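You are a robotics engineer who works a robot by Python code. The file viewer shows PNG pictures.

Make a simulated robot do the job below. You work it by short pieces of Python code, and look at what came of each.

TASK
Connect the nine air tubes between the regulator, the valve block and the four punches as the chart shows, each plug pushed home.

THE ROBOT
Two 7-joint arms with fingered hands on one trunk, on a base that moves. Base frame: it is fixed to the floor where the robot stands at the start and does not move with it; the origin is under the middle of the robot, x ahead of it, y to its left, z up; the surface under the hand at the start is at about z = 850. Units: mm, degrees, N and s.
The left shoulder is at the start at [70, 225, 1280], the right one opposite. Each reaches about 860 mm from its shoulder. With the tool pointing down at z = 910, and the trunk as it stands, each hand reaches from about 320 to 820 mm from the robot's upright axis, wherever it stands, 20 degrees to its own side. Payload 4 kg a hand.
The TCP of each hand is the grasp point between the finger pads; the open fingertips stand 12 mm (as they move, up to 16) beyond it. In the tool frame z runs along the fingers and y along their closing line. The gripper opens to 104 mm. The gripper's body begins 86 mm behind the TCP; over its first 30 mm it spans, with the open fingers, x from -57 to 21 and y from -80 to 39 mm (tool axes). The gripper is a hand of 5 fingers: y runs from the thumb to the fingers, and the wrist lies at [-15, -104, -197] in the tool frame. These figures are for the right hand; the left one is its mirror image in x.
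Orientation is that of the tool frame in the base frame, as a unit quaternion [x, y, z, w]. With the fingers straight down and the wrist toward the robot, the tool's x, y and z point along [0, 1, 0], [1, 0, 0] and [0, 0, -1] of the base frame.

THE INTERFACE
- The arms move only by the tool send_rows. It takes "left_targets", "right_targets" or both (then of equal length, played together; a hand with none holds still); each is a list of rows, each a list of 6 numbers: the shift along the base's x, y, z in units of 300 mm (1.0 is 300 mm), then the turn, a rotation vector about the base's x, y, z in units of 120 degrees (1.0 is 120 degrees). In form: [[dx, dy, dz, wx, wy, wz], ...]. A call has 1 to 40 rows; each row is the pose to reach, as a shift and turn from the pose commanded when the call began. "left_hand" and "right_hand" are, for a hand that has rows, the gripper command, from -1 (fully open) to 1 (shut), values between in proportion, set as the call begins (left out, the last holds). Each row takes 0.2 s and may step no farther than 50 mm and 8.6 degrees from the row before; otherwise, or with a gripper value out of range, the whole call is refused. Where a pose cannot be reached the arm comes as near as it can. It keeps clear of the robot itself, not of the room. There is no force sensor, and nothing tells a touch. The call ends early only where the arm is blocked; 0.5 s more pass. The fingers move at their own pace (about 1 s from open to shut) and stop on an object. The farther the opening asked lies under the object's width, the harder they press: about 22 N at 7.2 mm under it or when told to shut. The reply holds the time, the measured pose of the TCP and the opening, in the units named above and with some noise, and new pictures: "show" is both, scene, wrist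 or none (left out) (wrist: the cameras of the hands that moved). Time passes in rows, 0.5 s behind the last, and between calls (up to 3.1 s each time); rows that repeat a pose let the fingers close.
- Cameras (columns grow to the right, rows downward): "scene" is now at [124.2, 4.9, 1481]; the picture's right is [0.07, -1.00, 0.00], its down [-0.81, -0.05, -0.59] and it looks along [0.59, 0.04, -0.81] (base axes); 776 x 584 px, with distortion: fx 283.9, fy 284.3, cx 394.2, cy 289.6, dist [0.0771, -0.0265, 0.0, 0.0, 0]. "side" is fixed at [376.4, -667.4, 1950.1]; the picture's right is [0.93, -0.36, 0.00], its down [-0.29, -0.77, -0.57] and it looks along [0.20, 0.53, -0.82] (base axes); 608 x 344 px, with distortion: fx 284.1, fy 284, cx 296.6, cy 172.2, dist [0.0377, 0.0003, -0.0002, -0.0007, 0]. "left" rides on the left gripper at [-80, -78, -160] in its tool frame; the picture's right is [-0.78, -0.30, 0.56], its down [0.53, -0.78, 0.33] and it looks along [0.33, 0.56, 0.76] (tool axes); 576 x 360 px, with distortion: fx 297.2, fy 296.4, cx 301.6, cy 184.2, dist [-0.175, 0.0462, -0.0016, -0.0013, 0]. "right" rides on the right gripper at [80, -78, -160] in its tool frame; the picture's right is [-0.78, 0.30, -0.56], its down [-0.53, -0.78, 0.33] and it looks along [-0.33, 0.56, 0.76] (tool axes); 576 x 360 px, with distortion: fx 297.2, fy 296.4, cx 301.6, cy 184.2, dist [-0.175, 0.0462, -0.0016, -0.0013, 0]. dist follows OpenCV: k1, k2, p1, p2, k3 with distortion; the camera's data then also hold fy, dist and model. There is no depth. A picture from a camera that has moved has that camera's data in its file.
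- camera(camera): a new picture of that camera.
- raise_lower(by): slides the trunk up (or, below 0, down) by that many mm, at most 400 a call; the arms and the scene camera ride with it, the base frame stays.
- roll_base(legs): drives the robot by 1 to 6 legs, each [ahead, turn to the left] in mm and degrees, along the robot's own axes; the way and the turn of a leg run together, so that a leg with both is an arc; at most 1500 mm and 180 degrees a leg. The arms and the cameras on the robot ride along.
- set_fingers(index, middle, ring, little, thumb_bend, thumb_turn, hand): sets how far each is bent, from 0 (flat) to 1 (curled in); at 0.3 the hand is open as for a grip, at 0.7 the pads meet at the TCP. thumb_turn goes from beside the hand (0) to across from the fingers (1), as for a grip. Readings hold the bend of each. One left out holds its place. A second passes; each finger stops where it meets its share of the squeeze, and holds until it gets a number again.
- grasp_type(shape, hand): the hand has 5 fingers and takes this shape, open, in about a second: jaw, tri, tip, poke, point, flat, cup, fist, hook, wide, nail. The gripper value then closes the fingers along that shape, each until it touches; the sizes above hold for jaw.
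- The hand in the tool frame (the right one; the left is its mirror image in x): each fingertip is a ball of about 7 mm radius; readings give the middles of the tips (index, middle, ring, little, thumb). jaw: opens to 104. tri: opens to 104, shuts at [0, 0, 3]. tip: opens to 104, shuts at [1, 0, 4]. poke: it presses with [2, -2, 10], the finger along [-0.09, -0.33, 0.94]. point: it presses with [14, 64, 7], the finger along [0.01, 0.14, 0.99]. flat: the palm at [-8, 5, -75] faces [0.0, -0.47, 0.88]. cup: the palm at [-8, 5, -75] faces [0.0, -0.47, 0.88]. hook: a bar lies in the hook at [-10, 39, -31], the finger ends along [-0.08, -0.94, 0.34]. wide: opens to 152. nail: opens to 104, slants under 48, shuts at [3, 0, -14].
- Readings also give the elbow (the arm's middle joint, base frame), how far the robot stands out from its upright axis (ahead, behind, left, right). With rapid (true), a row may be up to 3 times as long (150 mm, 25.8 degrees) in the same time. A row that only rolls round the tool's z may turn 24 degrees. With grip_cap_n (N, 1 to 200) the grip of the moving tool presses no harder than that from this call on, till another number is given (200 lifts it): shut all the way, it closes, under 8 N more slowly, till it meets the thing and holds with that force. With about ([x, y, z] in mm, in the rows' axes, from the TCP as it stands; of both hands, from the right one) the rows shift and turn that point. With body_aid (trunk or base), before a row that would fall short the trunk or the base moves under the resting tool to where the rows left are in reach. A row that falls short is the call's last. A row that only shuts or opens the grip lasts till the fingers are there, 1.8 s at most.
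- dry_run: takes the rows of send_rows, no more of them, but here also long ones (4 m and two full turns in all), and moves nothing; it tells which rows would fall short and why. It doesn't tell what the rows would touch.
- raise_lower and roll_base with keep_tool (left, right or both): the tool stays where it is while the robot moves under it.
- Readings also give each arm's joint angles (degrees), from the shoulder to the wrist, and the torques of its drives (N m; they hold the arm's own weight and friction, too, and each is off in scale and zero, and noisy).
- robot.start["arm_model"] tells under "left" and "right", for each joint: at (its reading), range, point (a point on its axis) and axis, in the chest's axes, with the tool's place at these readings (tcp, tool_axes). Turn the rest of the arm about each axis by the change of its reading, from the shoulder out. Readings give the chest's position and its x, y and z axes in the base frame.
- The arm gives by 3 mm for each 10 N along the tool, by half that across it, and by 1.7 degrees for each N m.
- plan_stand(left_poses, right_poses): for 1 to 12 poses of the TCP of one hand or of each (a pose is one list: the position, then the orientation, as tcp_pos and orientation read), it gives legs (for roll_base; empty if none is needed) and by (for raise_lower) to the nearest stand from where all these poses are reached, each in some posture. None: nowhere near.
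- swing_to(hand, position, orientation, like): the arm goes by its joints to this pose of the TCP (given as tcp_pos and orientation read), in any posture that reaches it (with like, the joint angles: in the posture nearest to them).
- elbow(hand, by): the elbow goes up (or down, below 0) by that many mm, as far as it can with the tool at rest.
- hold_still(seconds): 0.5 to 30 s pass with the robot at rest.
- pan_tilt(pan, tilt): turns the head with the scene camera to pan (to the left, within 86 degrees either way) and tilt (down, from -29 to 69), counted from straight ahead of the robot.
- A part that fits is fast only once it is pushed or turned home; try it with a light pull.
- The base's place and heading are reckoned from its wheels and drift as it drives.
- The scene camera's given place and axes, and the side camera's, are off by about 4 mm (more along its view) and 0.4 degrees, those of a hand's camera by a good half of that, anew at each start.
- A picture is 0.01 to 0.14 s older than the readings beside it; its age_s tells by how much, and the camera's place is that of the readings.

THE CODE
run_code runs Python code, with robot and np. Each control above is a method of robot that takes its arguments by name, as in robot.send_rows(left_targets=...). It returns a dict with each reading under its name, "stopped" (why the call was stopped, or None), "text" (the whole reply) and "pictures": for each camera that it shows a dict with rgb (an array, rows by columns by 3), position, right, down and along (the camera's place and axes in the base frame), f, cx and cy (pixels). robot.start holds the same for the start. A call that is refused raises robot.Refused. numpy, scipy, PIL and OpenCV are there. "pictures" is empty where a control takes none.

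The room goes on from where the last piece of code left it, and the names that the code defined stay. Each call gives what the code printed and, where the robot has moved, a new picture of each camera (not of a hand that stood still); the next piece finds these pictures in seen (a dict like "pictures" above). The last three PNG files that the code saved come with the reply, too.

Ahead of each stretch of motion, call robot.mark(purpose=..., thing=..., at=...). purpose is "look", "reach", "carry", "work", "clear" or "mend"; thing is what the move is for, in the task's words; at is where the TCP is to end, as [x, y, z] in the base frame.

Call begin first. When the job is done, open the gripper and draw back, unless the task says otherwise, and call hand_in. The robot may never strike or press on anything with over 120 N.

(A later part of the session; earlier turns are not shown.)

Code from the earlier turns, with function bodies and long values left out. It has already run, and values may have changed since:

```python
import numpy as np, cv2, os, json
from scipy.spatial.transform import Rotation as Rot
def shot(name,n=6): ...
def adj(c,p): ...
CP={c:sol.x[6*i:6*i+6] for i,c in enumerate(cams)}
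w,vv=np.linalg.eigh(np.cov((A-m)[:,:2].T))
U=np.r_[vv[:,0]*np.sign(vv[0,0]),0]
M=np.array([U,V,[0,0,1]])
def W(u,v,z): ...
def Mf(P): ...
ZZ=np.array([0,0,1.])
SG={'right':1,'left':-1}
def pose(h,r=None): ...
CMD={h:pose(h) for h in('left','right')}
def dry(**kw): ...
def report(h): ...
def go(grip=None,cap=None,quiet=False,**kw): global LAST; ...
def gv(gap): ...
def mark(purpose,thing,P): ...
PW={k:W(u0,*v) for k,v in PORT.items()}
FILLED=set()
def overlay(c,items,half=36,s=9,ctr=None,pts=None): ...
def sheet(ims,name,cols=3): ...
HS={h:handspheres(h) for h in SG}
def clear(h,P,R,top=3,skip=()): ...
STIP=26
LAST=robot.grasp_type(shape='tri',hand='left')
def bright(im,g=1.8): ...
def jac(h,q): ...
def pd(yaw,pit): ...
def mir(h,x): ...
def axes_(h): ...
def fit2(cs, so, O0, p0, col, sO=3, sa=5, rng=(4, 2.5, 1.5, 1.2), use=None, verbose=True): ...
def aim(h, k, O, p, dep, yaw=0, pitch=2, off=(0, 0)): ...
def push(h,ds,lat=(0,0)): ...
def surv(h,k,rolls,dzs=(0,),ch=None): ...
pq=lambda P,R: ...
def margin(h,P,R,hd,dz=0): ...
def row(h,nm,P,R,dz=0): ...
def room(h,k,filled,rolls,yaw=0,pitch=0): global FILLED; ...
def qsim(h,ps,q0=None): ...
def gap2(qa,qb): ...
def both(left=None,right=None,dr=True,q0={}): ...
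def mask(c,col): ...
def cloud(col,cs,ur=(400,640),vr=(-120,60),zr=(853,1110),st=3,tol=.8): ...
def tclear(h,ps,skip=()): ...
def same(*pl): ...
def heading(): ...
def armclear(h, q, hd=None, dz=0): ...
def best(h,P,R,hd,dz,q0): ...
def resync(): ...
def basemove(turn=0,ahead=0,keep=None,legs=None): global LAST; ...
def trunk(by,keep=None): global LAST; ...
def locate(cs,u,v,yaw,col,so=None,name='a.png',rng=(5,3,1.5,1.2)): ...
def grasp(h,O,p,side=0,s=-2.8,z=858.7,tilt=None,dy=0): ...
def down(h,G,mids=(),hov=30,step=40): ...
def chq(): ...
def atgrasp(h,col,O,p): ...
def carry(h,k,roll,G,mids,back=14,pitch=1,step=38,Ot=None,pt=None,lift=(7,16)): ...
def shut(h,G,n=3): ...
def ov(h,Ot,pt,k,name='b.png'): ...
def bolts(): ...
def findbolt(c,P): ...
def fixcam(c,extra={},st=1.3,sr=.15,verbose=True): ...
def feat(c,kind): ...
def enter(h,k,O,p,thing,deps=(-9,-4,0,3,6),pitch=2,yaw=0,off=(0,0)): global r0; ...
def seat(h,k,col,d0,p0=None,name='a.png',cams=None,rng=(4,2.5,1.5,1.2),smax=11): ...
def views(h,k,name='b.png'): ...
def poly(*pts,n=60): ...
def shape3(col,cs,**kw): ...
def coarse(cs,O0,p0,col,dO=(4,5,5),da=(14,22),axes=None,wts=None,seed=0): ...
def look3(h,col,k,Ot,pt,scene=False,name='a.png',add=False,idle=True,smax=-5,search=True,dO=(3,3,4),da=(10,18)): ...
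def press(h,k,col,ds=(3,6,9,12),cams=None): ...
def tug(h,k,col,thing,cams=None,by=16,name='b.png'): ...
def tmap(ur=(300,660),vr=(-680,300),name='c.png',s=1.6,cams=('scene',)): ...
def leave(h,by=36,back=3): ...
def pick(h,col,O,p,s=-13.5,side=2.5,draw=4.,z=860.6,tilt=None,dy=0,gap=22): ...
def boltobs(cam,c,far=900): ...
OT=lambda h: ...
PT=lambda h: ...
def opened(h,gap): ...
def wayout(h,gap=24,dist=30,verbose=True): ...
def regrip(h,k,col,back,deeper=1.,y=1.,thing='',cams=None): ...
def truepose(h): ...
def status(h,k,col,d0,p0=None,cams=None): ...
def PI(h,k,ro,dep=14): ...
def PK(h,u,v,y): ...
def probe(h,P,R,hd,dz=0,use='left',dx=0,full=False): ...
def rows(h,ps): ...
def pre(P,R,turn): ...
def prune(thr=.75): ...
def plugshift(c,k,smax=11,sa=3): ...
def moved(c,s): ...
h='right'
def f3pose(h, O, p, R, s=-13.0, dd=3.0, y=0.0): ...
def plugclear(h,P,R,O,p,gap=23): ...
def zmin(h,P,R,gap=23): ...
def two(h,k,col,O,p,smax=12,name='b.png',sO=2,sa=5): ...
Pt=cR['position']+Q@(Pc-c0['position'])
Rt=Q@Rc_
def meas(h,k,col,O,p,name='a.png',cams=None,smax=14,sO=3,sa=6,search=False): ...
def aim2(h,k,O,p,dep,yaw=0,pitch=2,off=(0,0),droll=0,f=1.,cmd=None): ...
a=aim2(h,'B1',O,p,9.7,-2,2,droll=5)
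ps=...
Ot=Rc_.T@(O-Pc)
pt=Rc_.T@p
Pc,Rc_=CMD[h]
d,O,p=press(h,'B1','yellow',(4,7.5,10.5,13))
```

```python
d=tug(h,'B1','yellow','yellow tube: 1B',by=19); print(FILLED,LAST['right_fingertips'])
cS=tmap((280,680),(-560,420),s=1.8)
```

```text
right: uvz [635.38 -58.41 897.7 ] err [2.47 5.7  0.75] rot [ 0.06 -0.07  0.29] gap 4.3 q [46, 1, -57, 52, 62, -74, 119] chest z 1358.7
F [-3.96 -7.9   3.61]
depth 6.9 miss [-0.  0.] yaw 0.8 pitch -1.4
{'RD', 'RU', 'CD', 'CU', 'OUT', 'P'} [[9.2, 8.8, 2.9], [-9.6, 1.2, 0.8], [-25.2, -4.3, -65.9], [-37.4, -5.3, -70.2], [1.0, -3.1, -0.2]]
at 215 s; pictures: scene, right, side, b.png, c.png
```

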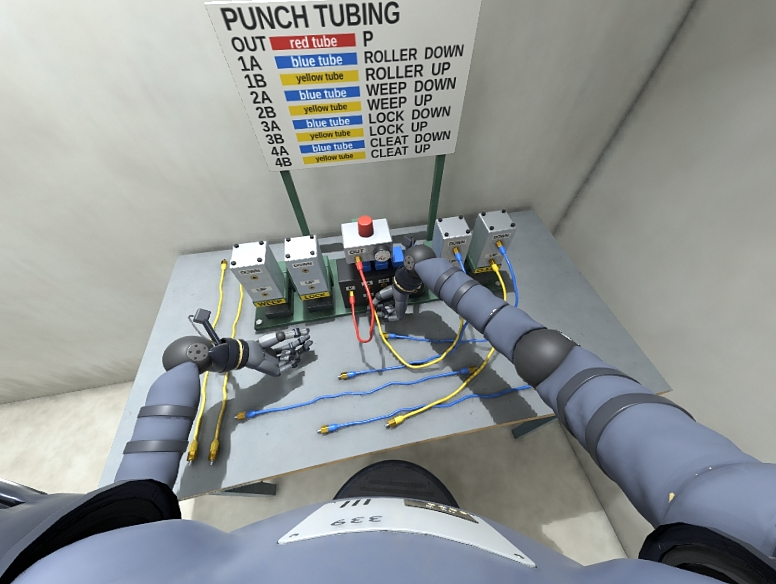

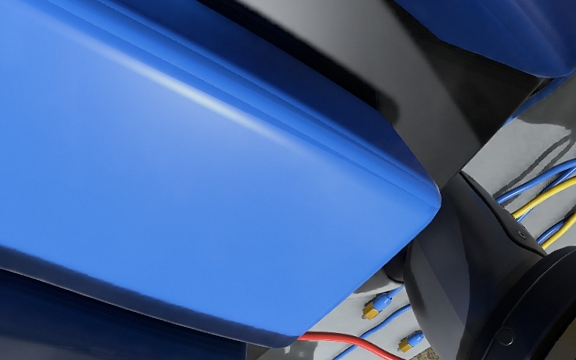

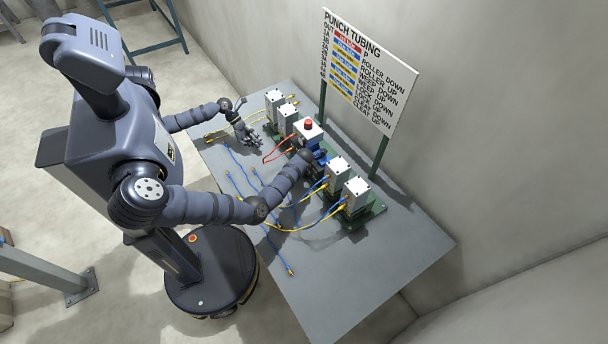

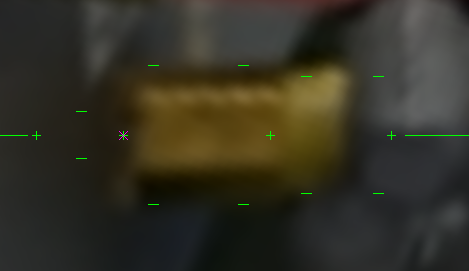

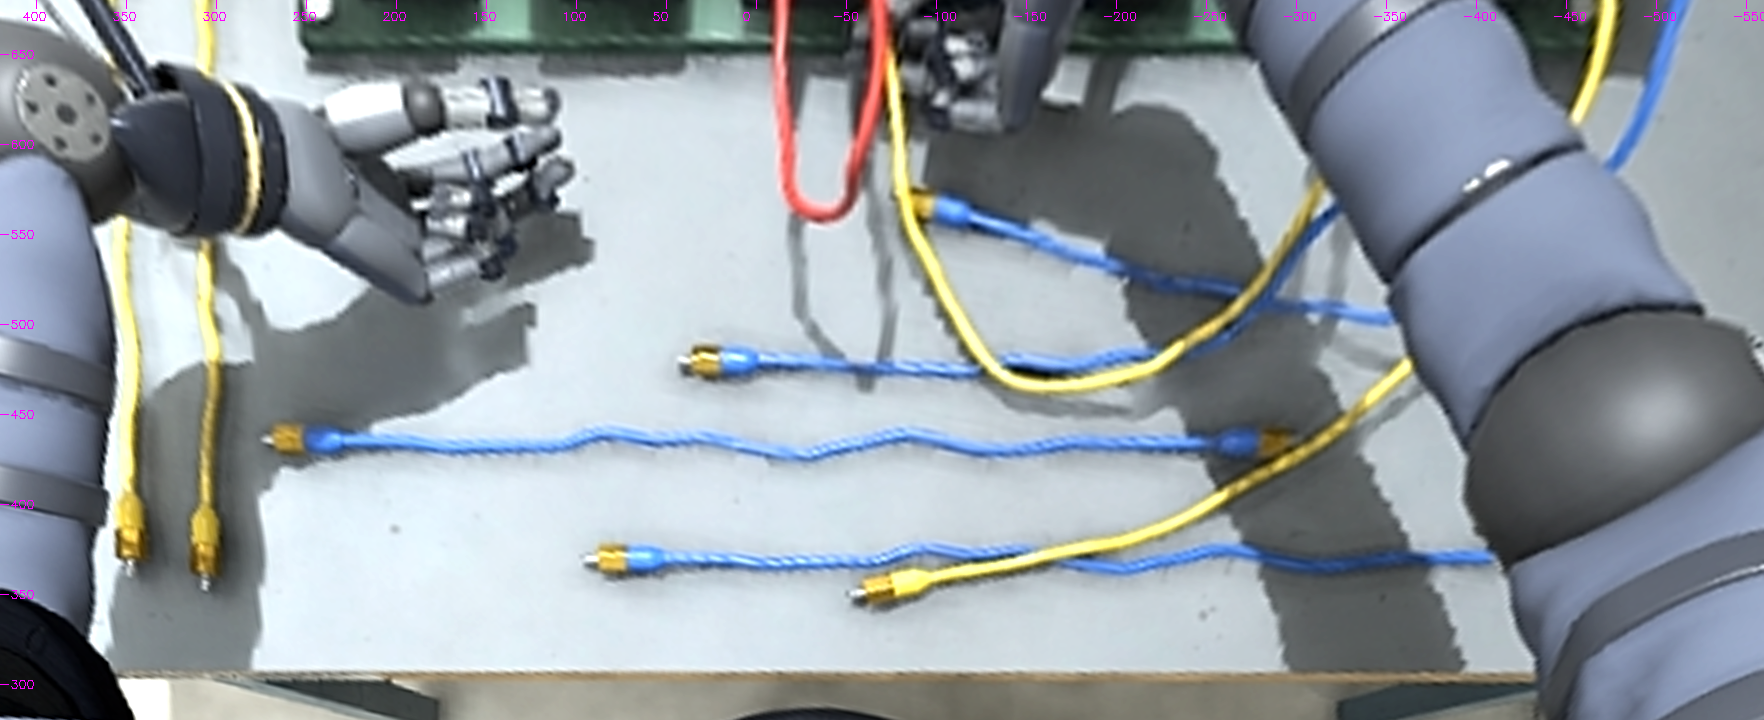

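```python
cS,cL=two(h,'B1','yellow',PW['B1']+U*(6.9-STIP),U,name='a.png')
print(Mf(plugshift(cL,'P')[0]),report(h),LAST['right_bend'])
Pm,Rm_=pose(h); print('in hand',[ (axes_(h)@Rm_.T@(PW['B1']+U*(6.9-STIP+s)-Pm)).round(1) for s in(0,-13,-21)])
sheet([bright(overlay(cL,[],half=40,s=14,ctr=PW['B1']-22*U),1.8)],'b.png')
```

```text
[-1.07 -0.22  0.02] right: uvz [635.39 -58.34 897.7 ] err [2.47 5.7  0.75] rot [ 0.06 -0.07  0.29] gap 4.3 q [46, 1, -57, 52, 62, -74, 119] chest z 1358.7 [0.69, 0.72, 1.0, 1.0, 0.69, 1.0]
in hand [array([14.4, -0.7, -4.8]), array([ 1.5,  0.9, -4.4]), array([-6.5,  1.9, -4.2])]
at 215 s; pictures: a.png, b.png
```

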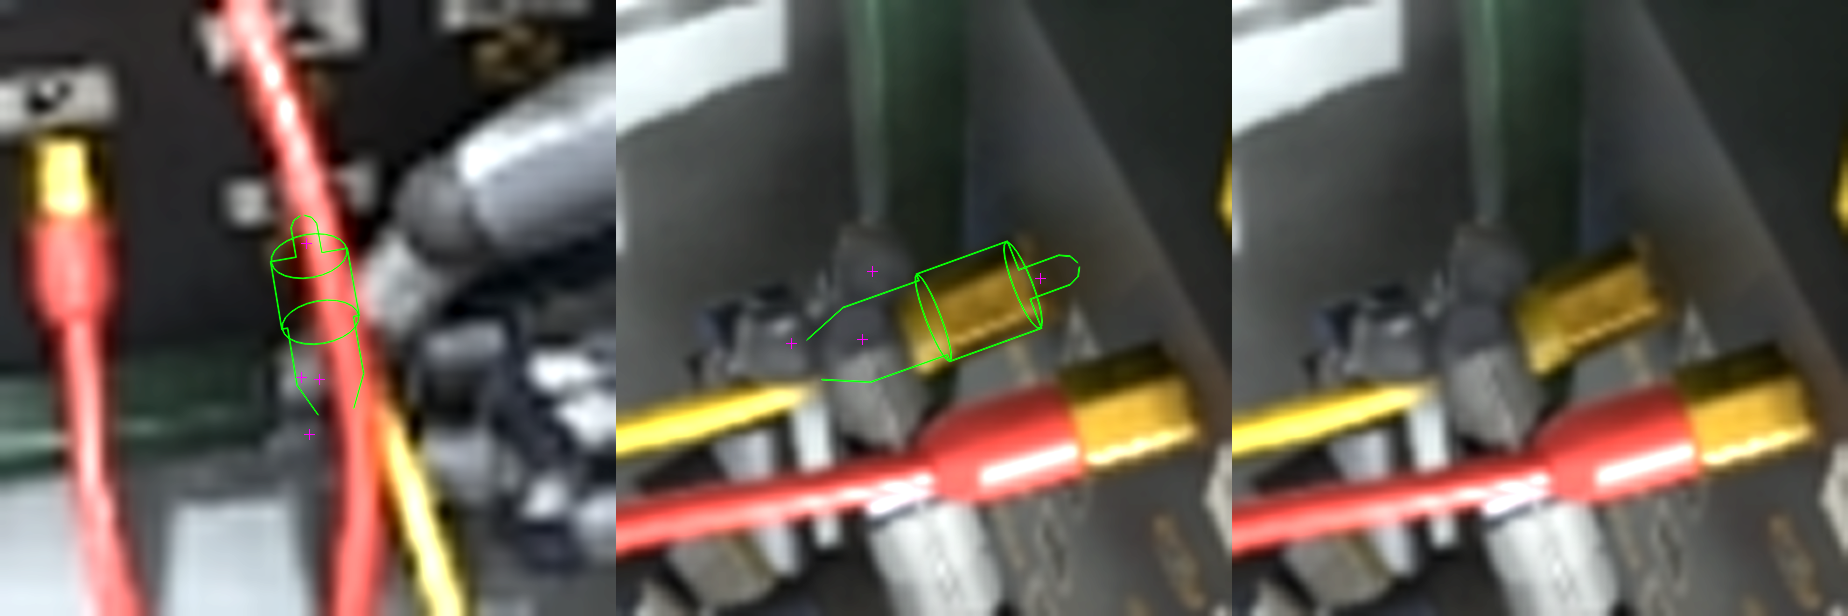

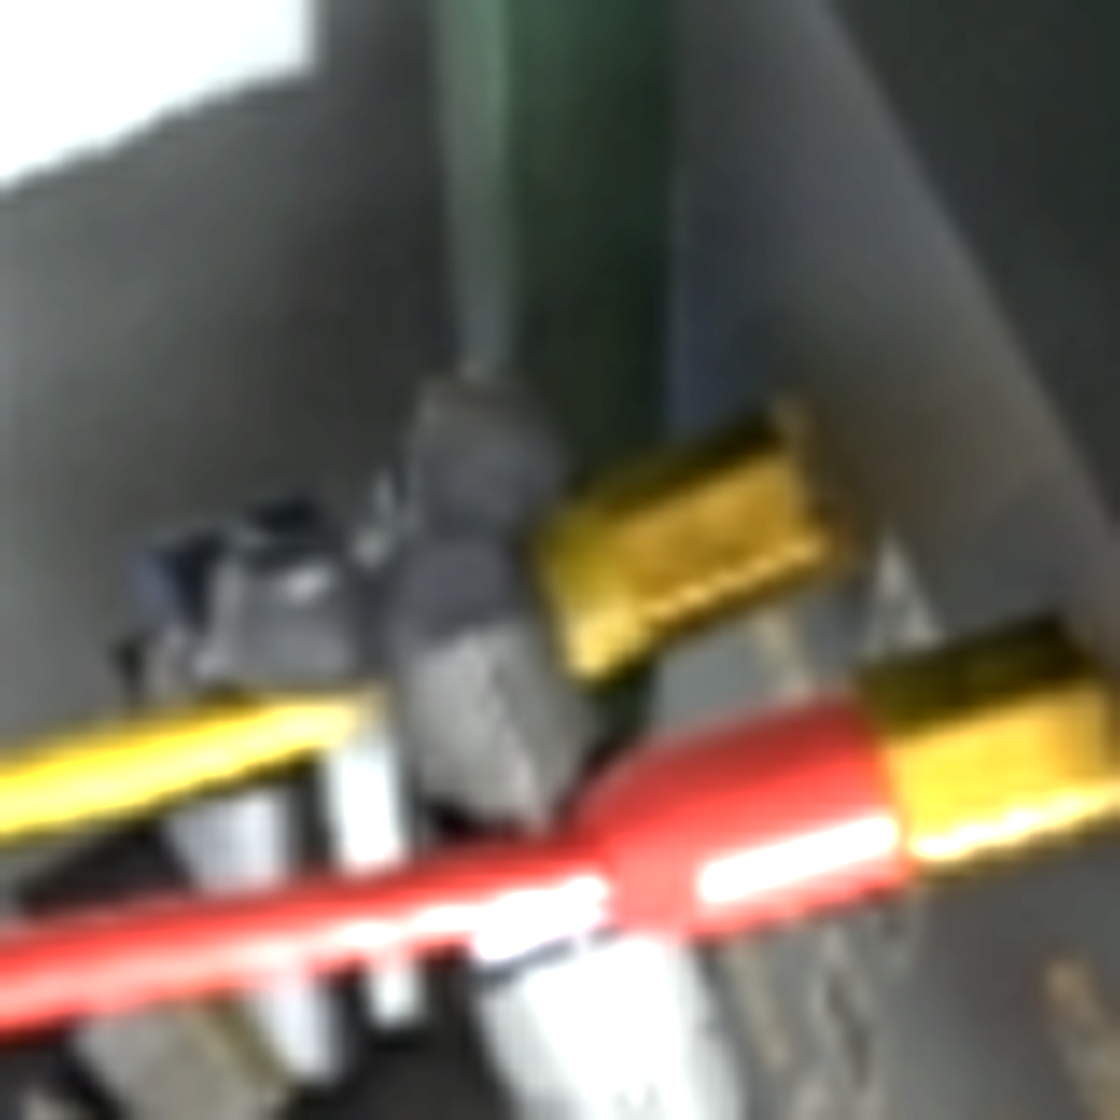

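```python
R=CMD[h][1]; G=f3pose(h,PW['B1']+U*(8.5-STIP),U,R,s=-12,dd=3.2); G=(G[0]+W(1,0,.8),R); print(Mf(G[0]),Mf(CMD[h][0]))
mark('mend','yellow tube: 1B',G[0]); Pm=pose(h)[0]; go(right=[((Pm+CMD[h][0])/2+U,R),G],grip=gv(23))
d,O,p=status(h,'B1','yellow',8.5); cS,cL=two(h,'B1','yellow',O,p); print(Mf(plugshift(cL,'P')[0]))
```

```text
[640.08 -65.55 901.08] [632.92 -64.04 896.95]
right: uvz [639.21 -65.46 900.6 ] err [-0.87  0.08 -0.48] rot [-0.07  0.11  0.25] gap 22.3 q [47, 1, -56, 50, 62, -74, 118] chest z 1358.3
true-cmd [-2.34  0.87 -1.62] 0 F [ 0.59 -2.09  2.39] [array([ 9.1, 20.9,  3.4]), array([-8.4, 19.2,  4.8]), array([  0.5, -21.4,   3.4])]
depth 7.2 miss [ 0.1 -0.3] yaw 0.7 pitch -2.5
in hand [12.23 -2.13  1.3 ] at -15 [-2.7  -0.69  1.31] if straight [12.27 -1.7   1.65]
[-0.69 -0.11  0.02]
at 216 s; pictures: scene, right, side, a.png, b.png
```

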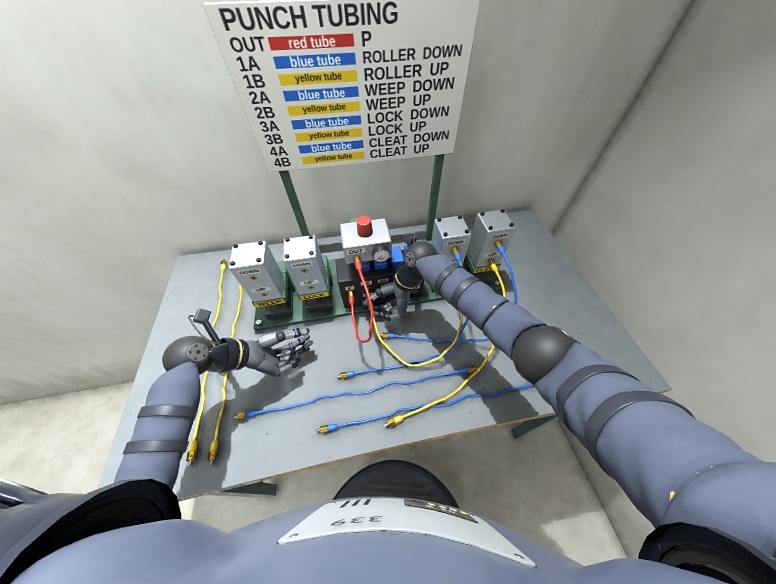

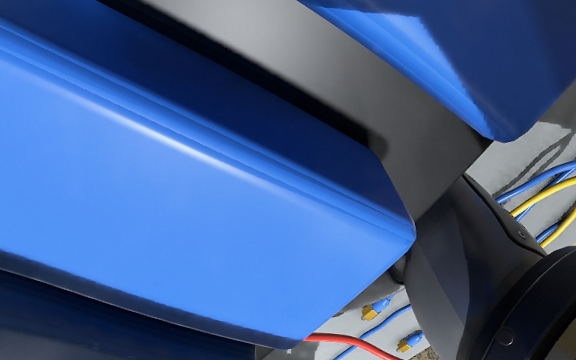

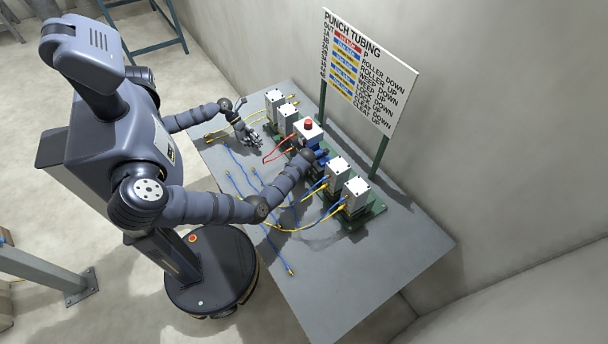

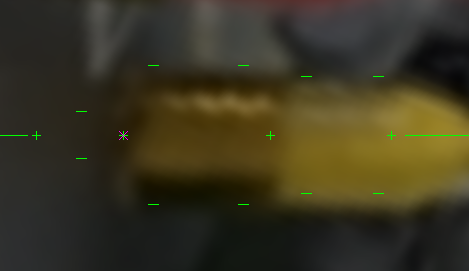

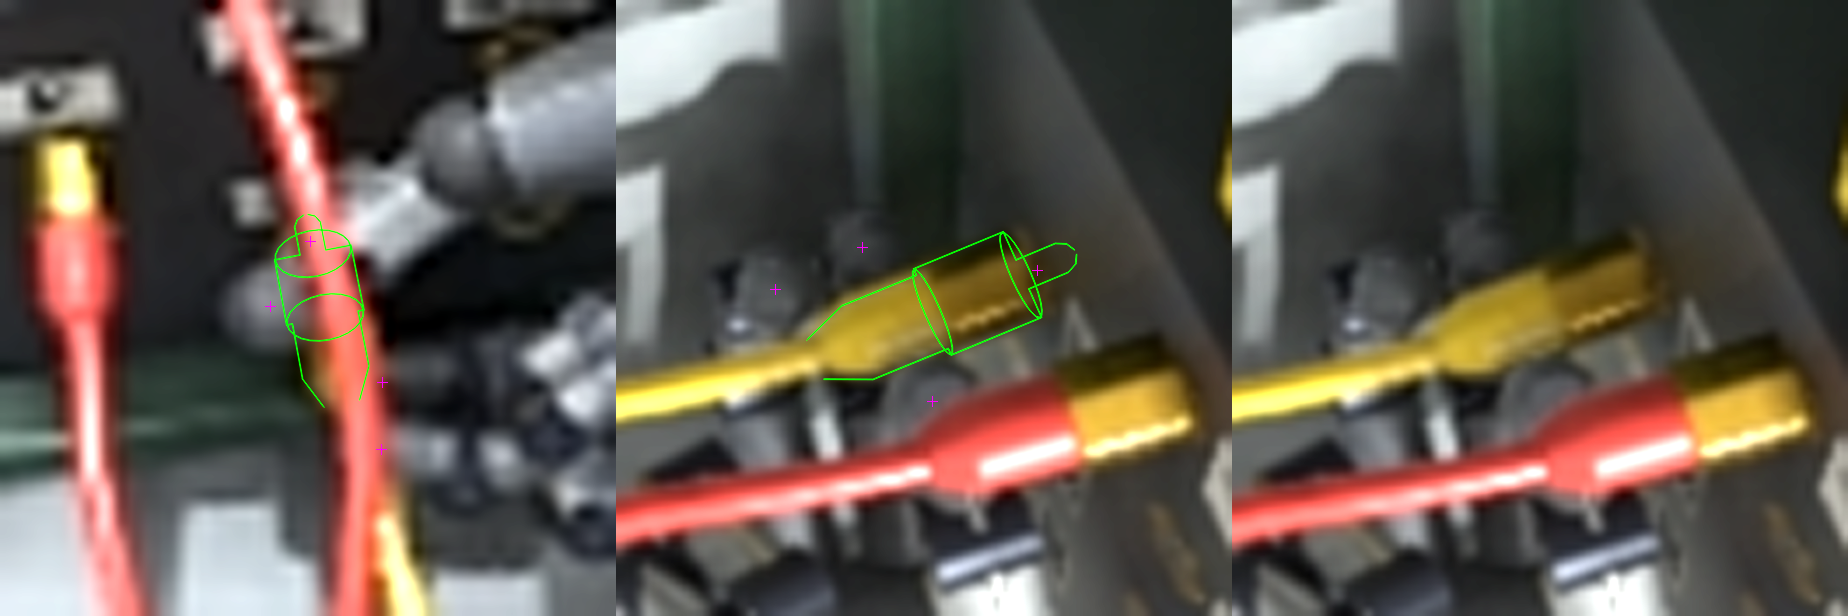

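```python
P0,R0=CMD[h]; P1=P0+R0@(np.array([-.5,.8,-1.7])@axes_(h)); r0=LAST
mark('work','yellow tube: 1B',P1+13*U); go(right=[(P1,R0)]*3,grip=1); d,O,p=status(h,'B1','yellow',7.5); views(h,'B1')
```

```text
right: uvz [638.59 -65.59 900.7 ] err [-0.93  1.98 -0.52] rot [-0.18  0.09  0.1 ] gap 5.2 q [47, 1, -56, 51, 62, -74, 118] chest z 1358.3
true-cmd [-2.67  1.06 -3.11] 0 F [2.49 0.49 0.37] [array([ 9.6, 11.1,  3.1]), array([-8.1, 10.9,  4.6]), array([ -0.1, -11.1,   3.1])]
depth 7.5 miss [ 0. -0.] yaw -0.1 pitch 1.0
in hand [13.28 -3.55  2.64] at -15 [-1.54 -1.38  3.29] if straight [13.24 -3.83  2.44]
at 217 s; pictures: scene, right, side, a.png, b.png
```

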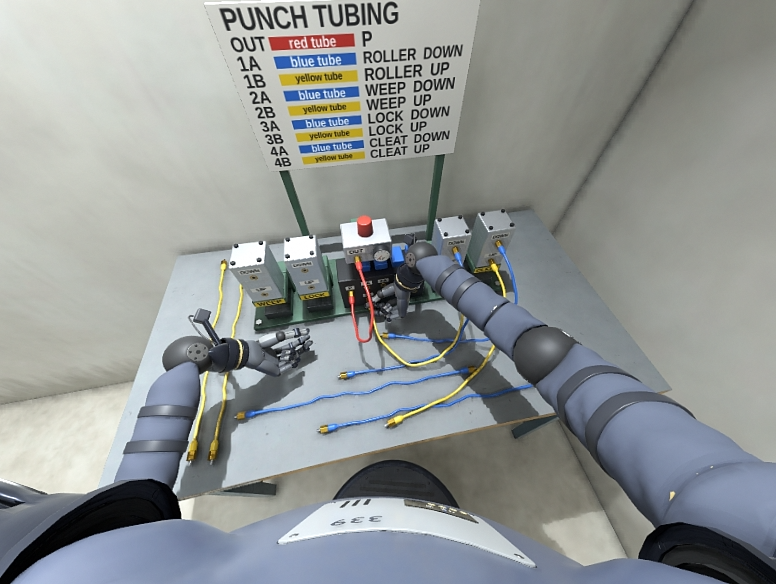

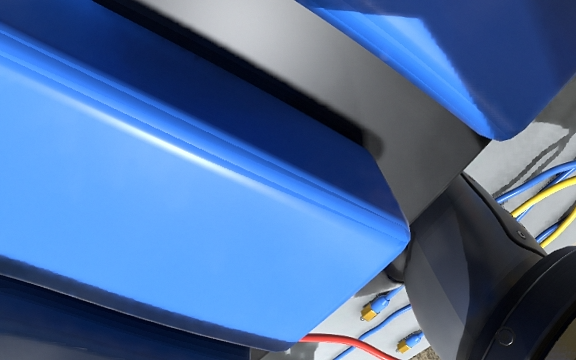

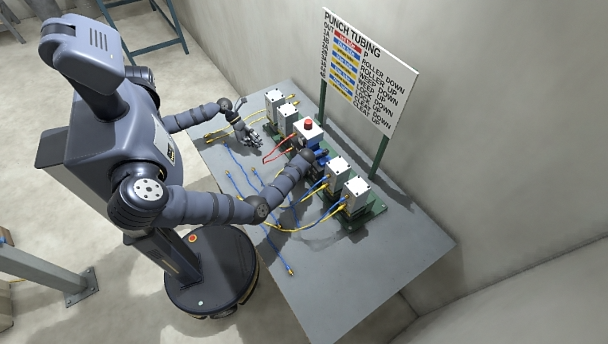

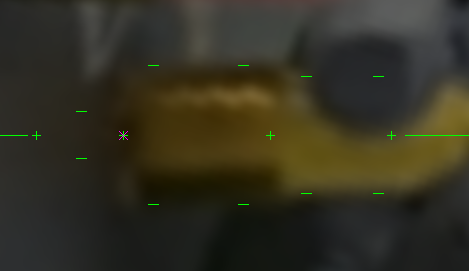

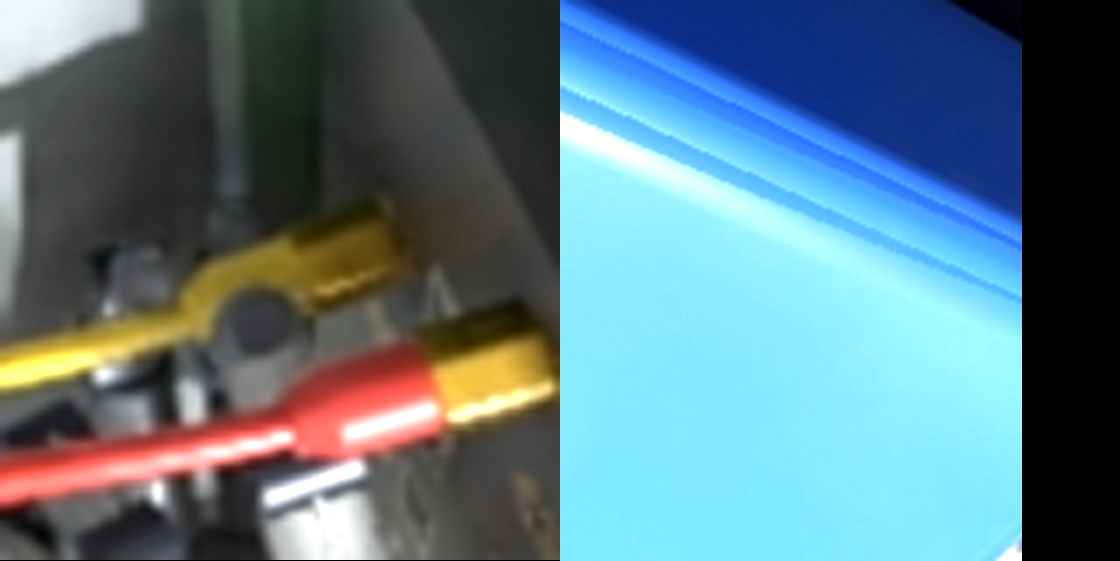

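```python
d,O,p=press(h,'B1','yellow',(4,8,11.5,14.5)); views(h,'B1'); cS,cL=two(h,'B1','yellow',O,p,name='c.png'); print(Mf(plugshift(cL,'P')[0]),Mf(truepose(h)[0]-CMD[h][0]))
```

```text
right: uvz [641.73 -66.17 898.5 ] err [-12.28   1.37  -2.72] rot [-0.44  0.9   0.43] gap 2.9 q [48, -1, -56, 46, 63, -74, 116] chest z 1357.4
F [23.47  1.47  1.9 ] [[9.3, 9.6, 4.7], [-7.3, 12.1, 5.0], [-24.6, -5.6, -65.2], [-35.6, -7.3, -69.5], [-3.6, -9.9, 2.5]]
depth 8.1 miss [-0.   0.1] yaw -1.7 pitch 1.9
[-0.63 -0.09 -0.03] [-11.9   -0.4   -4.14]
at 219 s; pictures: scene, right, side, a.png, b.png, c.png
```

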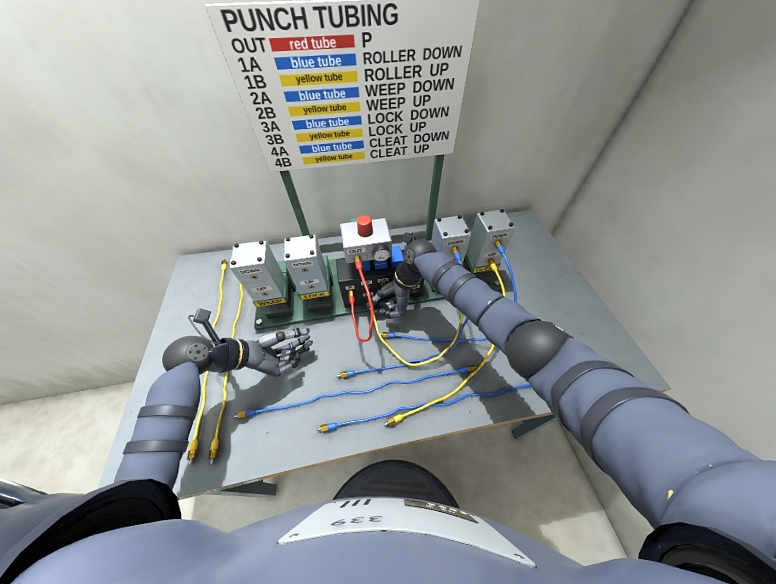

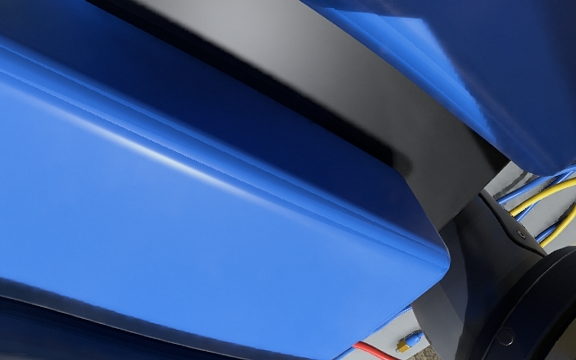

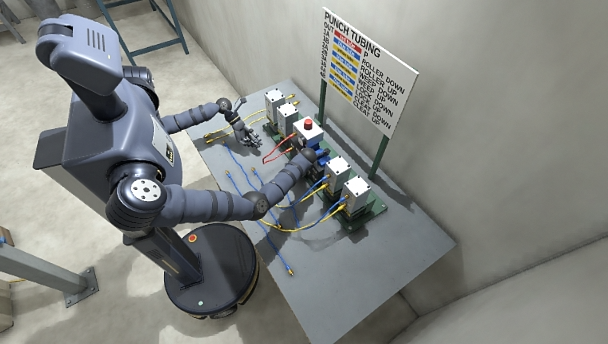

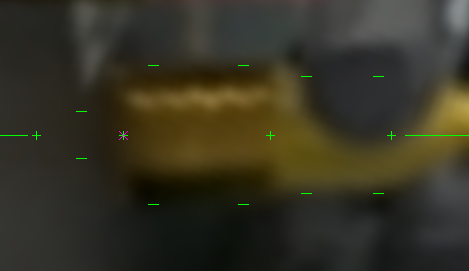

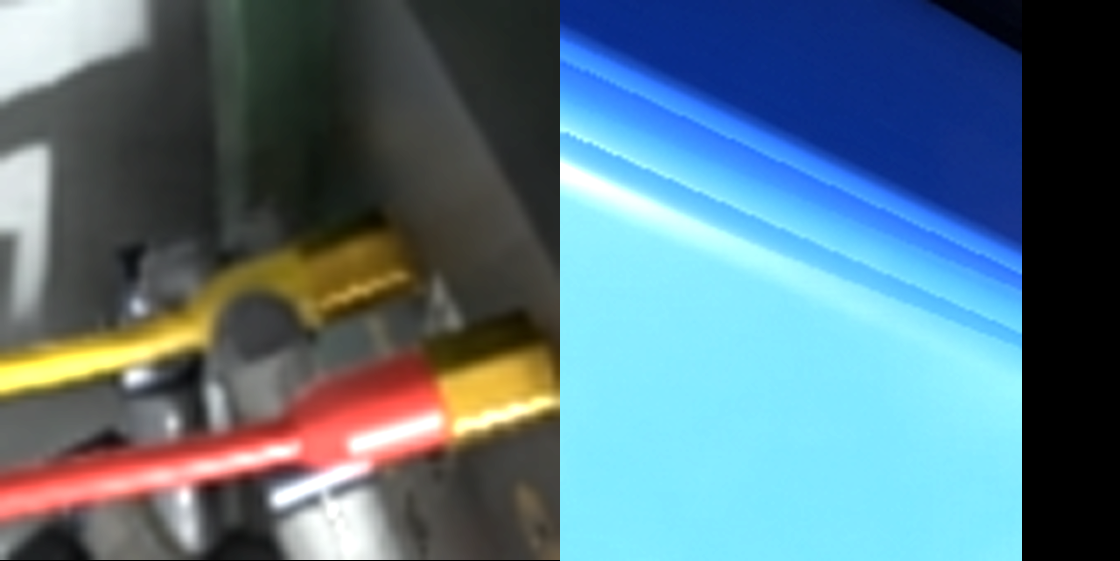

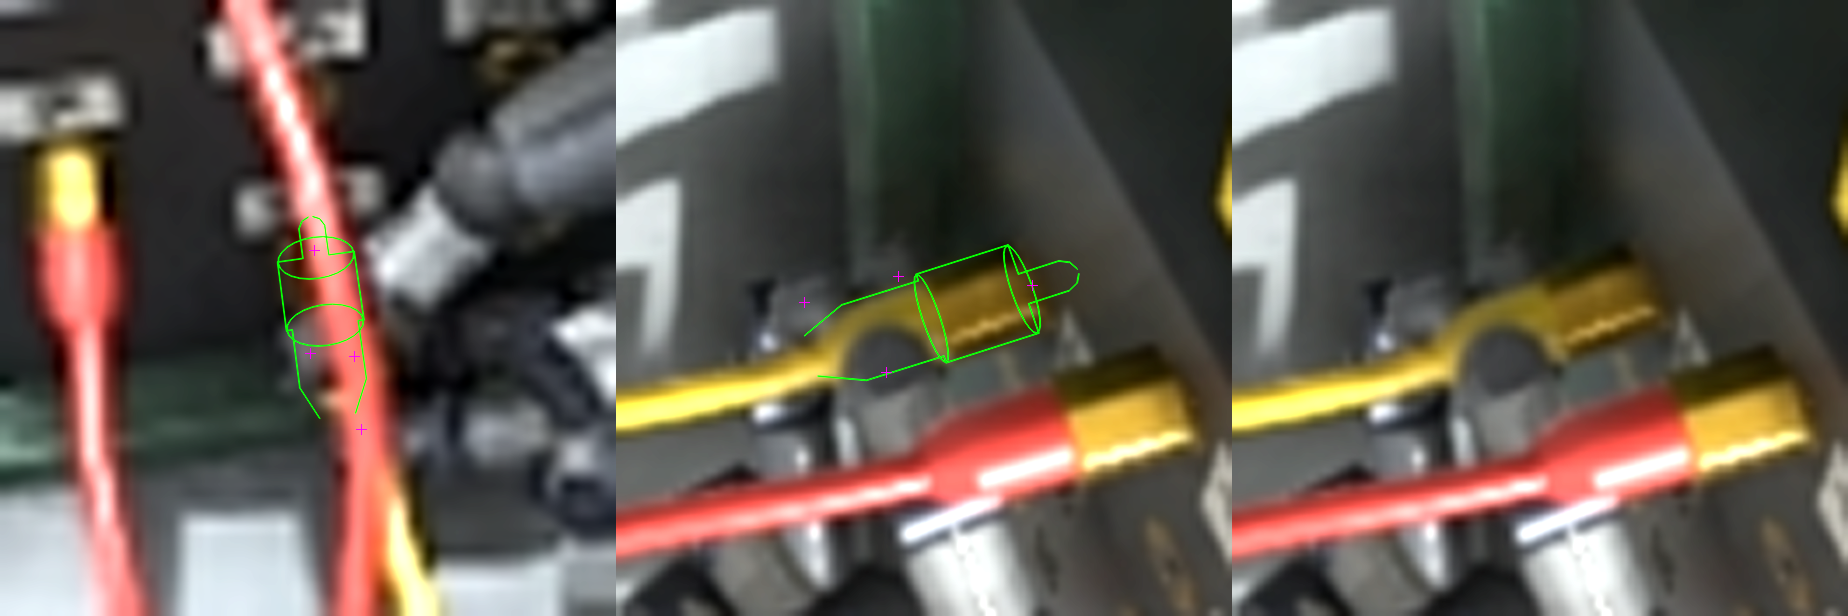

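```python
def avgr(n=12):
    rs=[robot.camera(camera='side') for i in range(n)]; r=dict(rs[-1])
    for hh in('left','right'):
        for k in('_joint torques','_joint angles','_tcp_pos'): a=np.array([x[hh+k] for x in rs],float); r[hh+k]=a.mean(0); r[hh+k+'sd']=a.std(0)
    return r
rA=avgr(); print(rA['right_joint torques'].round(2),rA['right_joint torquessd'].round(2),r0['right_joint torques'],rA['right_tcp_possd'],Mf(rA['right_tcp_pos']))
J=jac(h,rA[h+'_joint angles']); print(J.round(3))
dt=rA['right_joint torques']-np.array(r0['right_joint torques']); print(dt.round(2))
w=np.linalg.lstsq(J.T,dt,rcond=None)[0]; print('F',Mf(w[:3]),'M',Mf(w[3:]),'res',(J.T@w-dt).round(2))
Pt,Rt,n=truepose(h); print(clear(h,Pt,Rt,top=4))
cL=adj(shot('left',12),CP['left']); cS=adj(shot('scene',12),CP['scene'])
C=Pt+HS[h][:,:3]@Rt.T
sheet([bright(overlay(cL,[],half=60,s=8,ctr=C[33],pts=C[[30,31,32,33]]),1.8),bright(overlay(cS,[],half=40,s=12,ctr=C[33],pts=C[[30,31,32,33]]),1.5)],'a.png',2)
```

```text
Traceback (most recent call last):
  File "code183", line 6, in <module>
    rA=avgr(); print(rA['right_joint torques'].round(2),rA['right_joint torquessd'].round(2),r0['right_joint torques'],rA['right_tcp_possd'],Mf(rA['right_tcp_pos']))
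  File "code183", line 4, in avgr
    for k in('_joint torques','_joint angles','_tcp_pos'): a=np.array([x[hh+k] for x in rs],float); r[hh+k]=a.mean(0); r[hh+k+'sd']=a.std(0)
                                                                       ~^^^^^^
KeyError: 'left_joint torques'
at 219 s; pictures: none, as the robot has not moved
```

```python
rA=LAST; J=jac(h,rA[h+'_joint angles']); print(J.round(3))
dt=np.array(rA['right_joint torques'])-np.array(r0['right_joint torques']); print(dt.round(2))
w=np.linalg.lstsq(J.T,dt,rcond=None)[0]; print('F',Mf(w[:3]),'M',Mf(w[3:]),'res',(J.T@w-dt).round(2))
Pt,Rt,n=truepose(h); print(clear(h,Pt,Rt,top=4))
C=Pt+HS[h][:,:3]@Rt.T
for nm,X in(('tcp',Pt),('thumb base',C[33]),('cam',C[0])): print(nm,(J[:3].T@(23*U)+J[3:].T@np.cross((X-Pt)/1000,23*U)).round(2))
cL=adj(shot('left',12),CP['left']); cS=adj(shot('scene',12),CP['scene'])
sheet([bright(overlay(cL,[],half=60,s=8,ctr=C[33],pts=C[[30,31,32,33]]),1.8),bright(overlay(cS,[],half=40,s=12,ctr=C[33],pts=C[[30,31,32,33]]),1.5)],'a.png',2)
```

```text
[[ 0.46  0.24  0.2  -0.04 -0.09  0.19  0.04]
 [ 0.   -0.67  0.03  0.28  0.15  0.1  -0.01]
 [ 0.48 -0.21  0.23  0.29  0.11  0.05 -0.01]
 [ 0.   -0.66  0.75  0.56  0.78  0.51 -0.14]
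 [-1.    0.    0.02 -0.56  0.61 -0.76  0.4 ]
 [ 0.   -0.75 -0.66  0.61 -0.16 -0.41 -0.91]]
[11.58  0.22  5.49  0.56 -0.8   4.63  0.47]
F [34.03  2.76 -2.18] M [0.51 2.3  1.69] res [ 0.06  0.04 -0.18  0.    0.17  0.07  0.04]
[(2.2, 'block', 33), (10.9, 'plate', 22), (13.6, 'sol', 0), (16.4, 'gauge', 9)]
tcp [10.36  2.02  4.7   0.48 -1.36  4.82  0.76]
thumb base [ 8.95  1.28  3.64  0.3  -0.95  3.07  0.21]
cam [ 7.17  0.54  2.48 -0.1  -0.4   0.96 -0.25]
at 219 s; pictures: a.png
```

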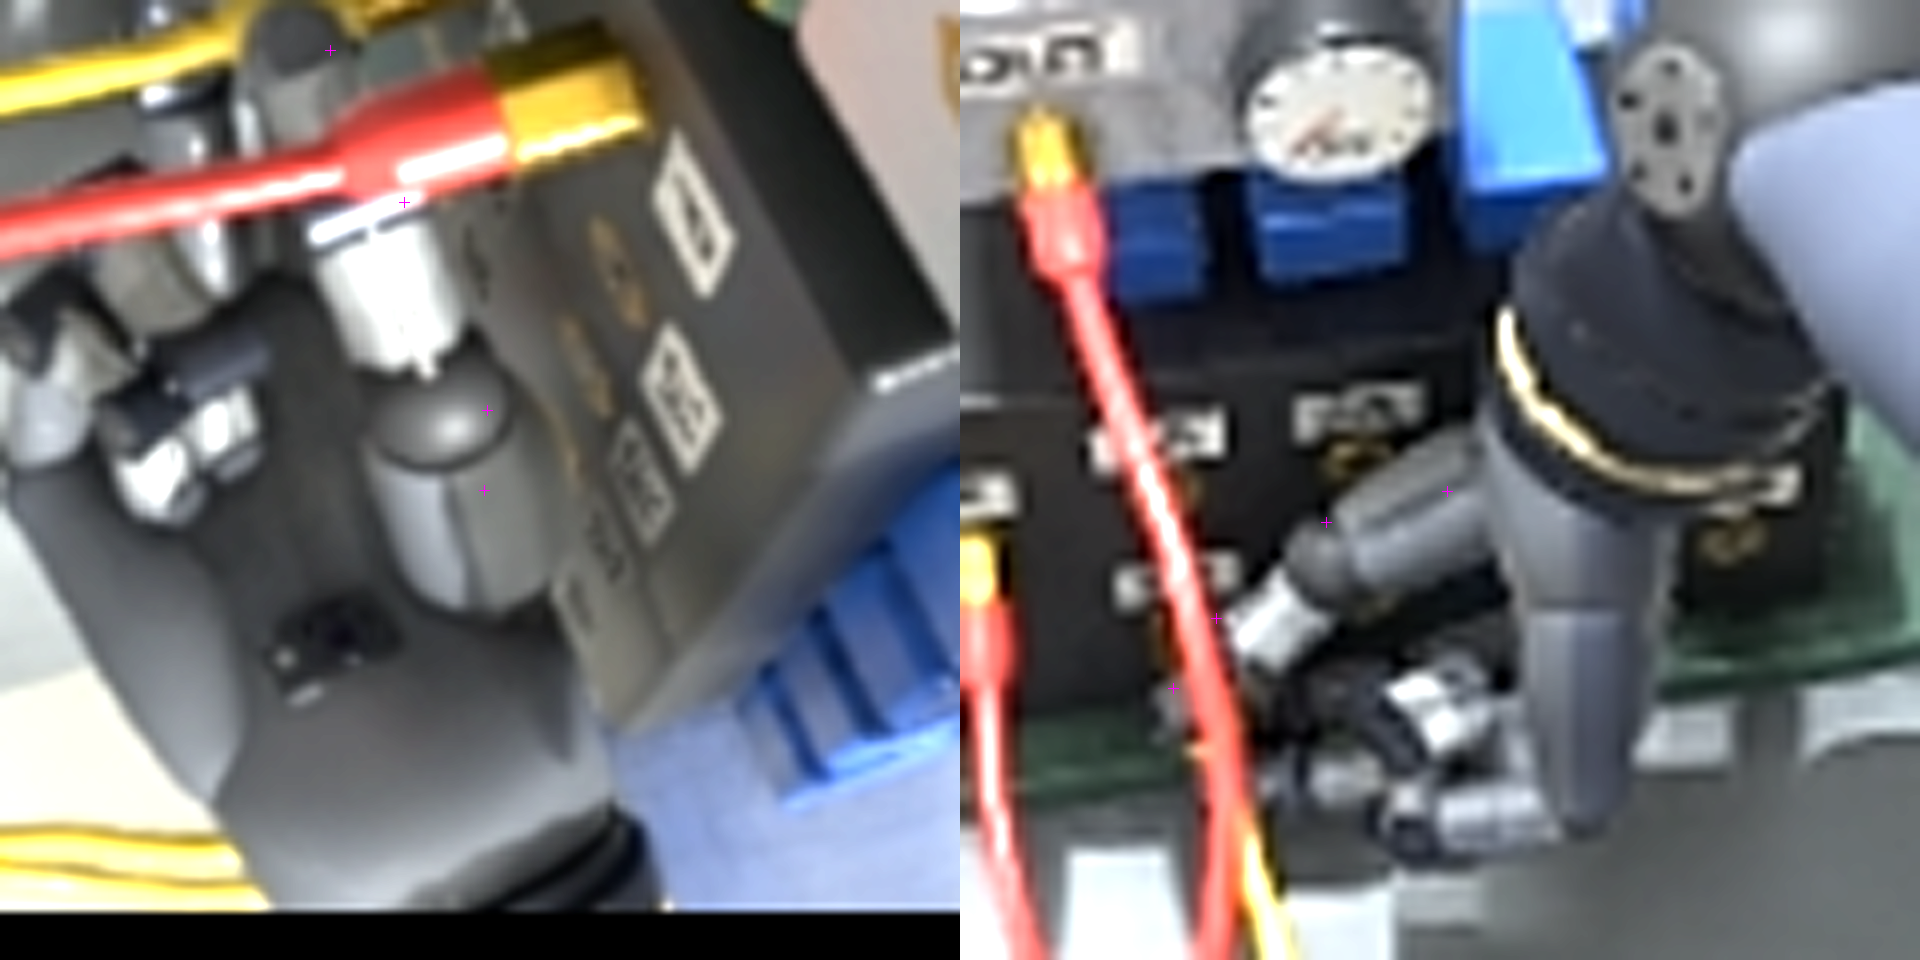

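```python
def lean(h,deg,about=(3,0,3),cmd=None):
    Pc,Rc0=CMD[h] if cmd is None else cmd; X=Pc+Rc0@(np.array(about,float)@axes_(h)); Q=Rot.from_rotvec(Rc0[:,1]*np.radians(deg*SG[h])).as_matrix(); return X+Q@(Pc-X),Q@Rc0
def wrench(h):
    J=jac(h,LAST[h+'_joint angles']); dt=np.array(LAST[h+'_joint torques'])-np.array(r0[h+'_joint torques']); w=np.linalg.lstsq(J.T,dt,rcond=None)[0]
    print('dt',dt.round(2),'per N at tcp',(J[:3].T@U).round(2),'ratio',(dt/(J[:3].T@U)).round(0),'F',Mf(w[:3]).round(0),'M',Mf(w[3:]).round(1))
a=lean(h,2.2); b=lean(h,4.5); print(clear(h,b[0]-9*U-3*ZZ,b[1],top=3))
go(right=[(a[0]-U,a[1]),b]); d,O,p=status(h,'B1','yellow',8.5); wrench(h); views(h,'B1'); cS,cL=two(h,'B1','yellow',O,p,name='c.png'); print(Mf(plugshift(cL,'P')[0]))
```

```text
[(7.2, 'block', 33), (11.8, 'plate', 22), (19.7, 'sol', 0)]
right: uvz [642.72 -65.93 896.8 ] err [-11.06   1.43  -4.34] rot [-0.06  0.91  0.46] gap 2.9 q [46, 1, -56, 52, 60, -72, 122] chest z 1357.4
true-cmd [-11.64   0.94  -5.21] 0 F [21.45  0.17  2.57] [array([9.7, 9.6, 3.7]), array([-6.7, 12.1,  5.7]), array([-3.3, -9.9,  2.9])]
depth 8.8 miss [-0.1  0.2] yaw -2.0 pitch 4.4
in hand [ 8.82 -4.55  2.67] at -15 [-5.9  -1.7   3.21] if straight [ 8.68 -5.32  1.65]
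dt [10.75  0.99  5.79  0.88 -1.19  4.51  0.52] per N at tcp [ 0.45  0.08  0.23  0.01 -0.07  0.2   0.03] ratio [ 24.  12.  26. 133.  16.  22.  16.] F [23. -0.  2.] M [0.4 0.2 0.3]
[-0.6  -0.09 -0.02]
at 219 s; pictures: scene, right, side, a.png, b.png, c.png
```

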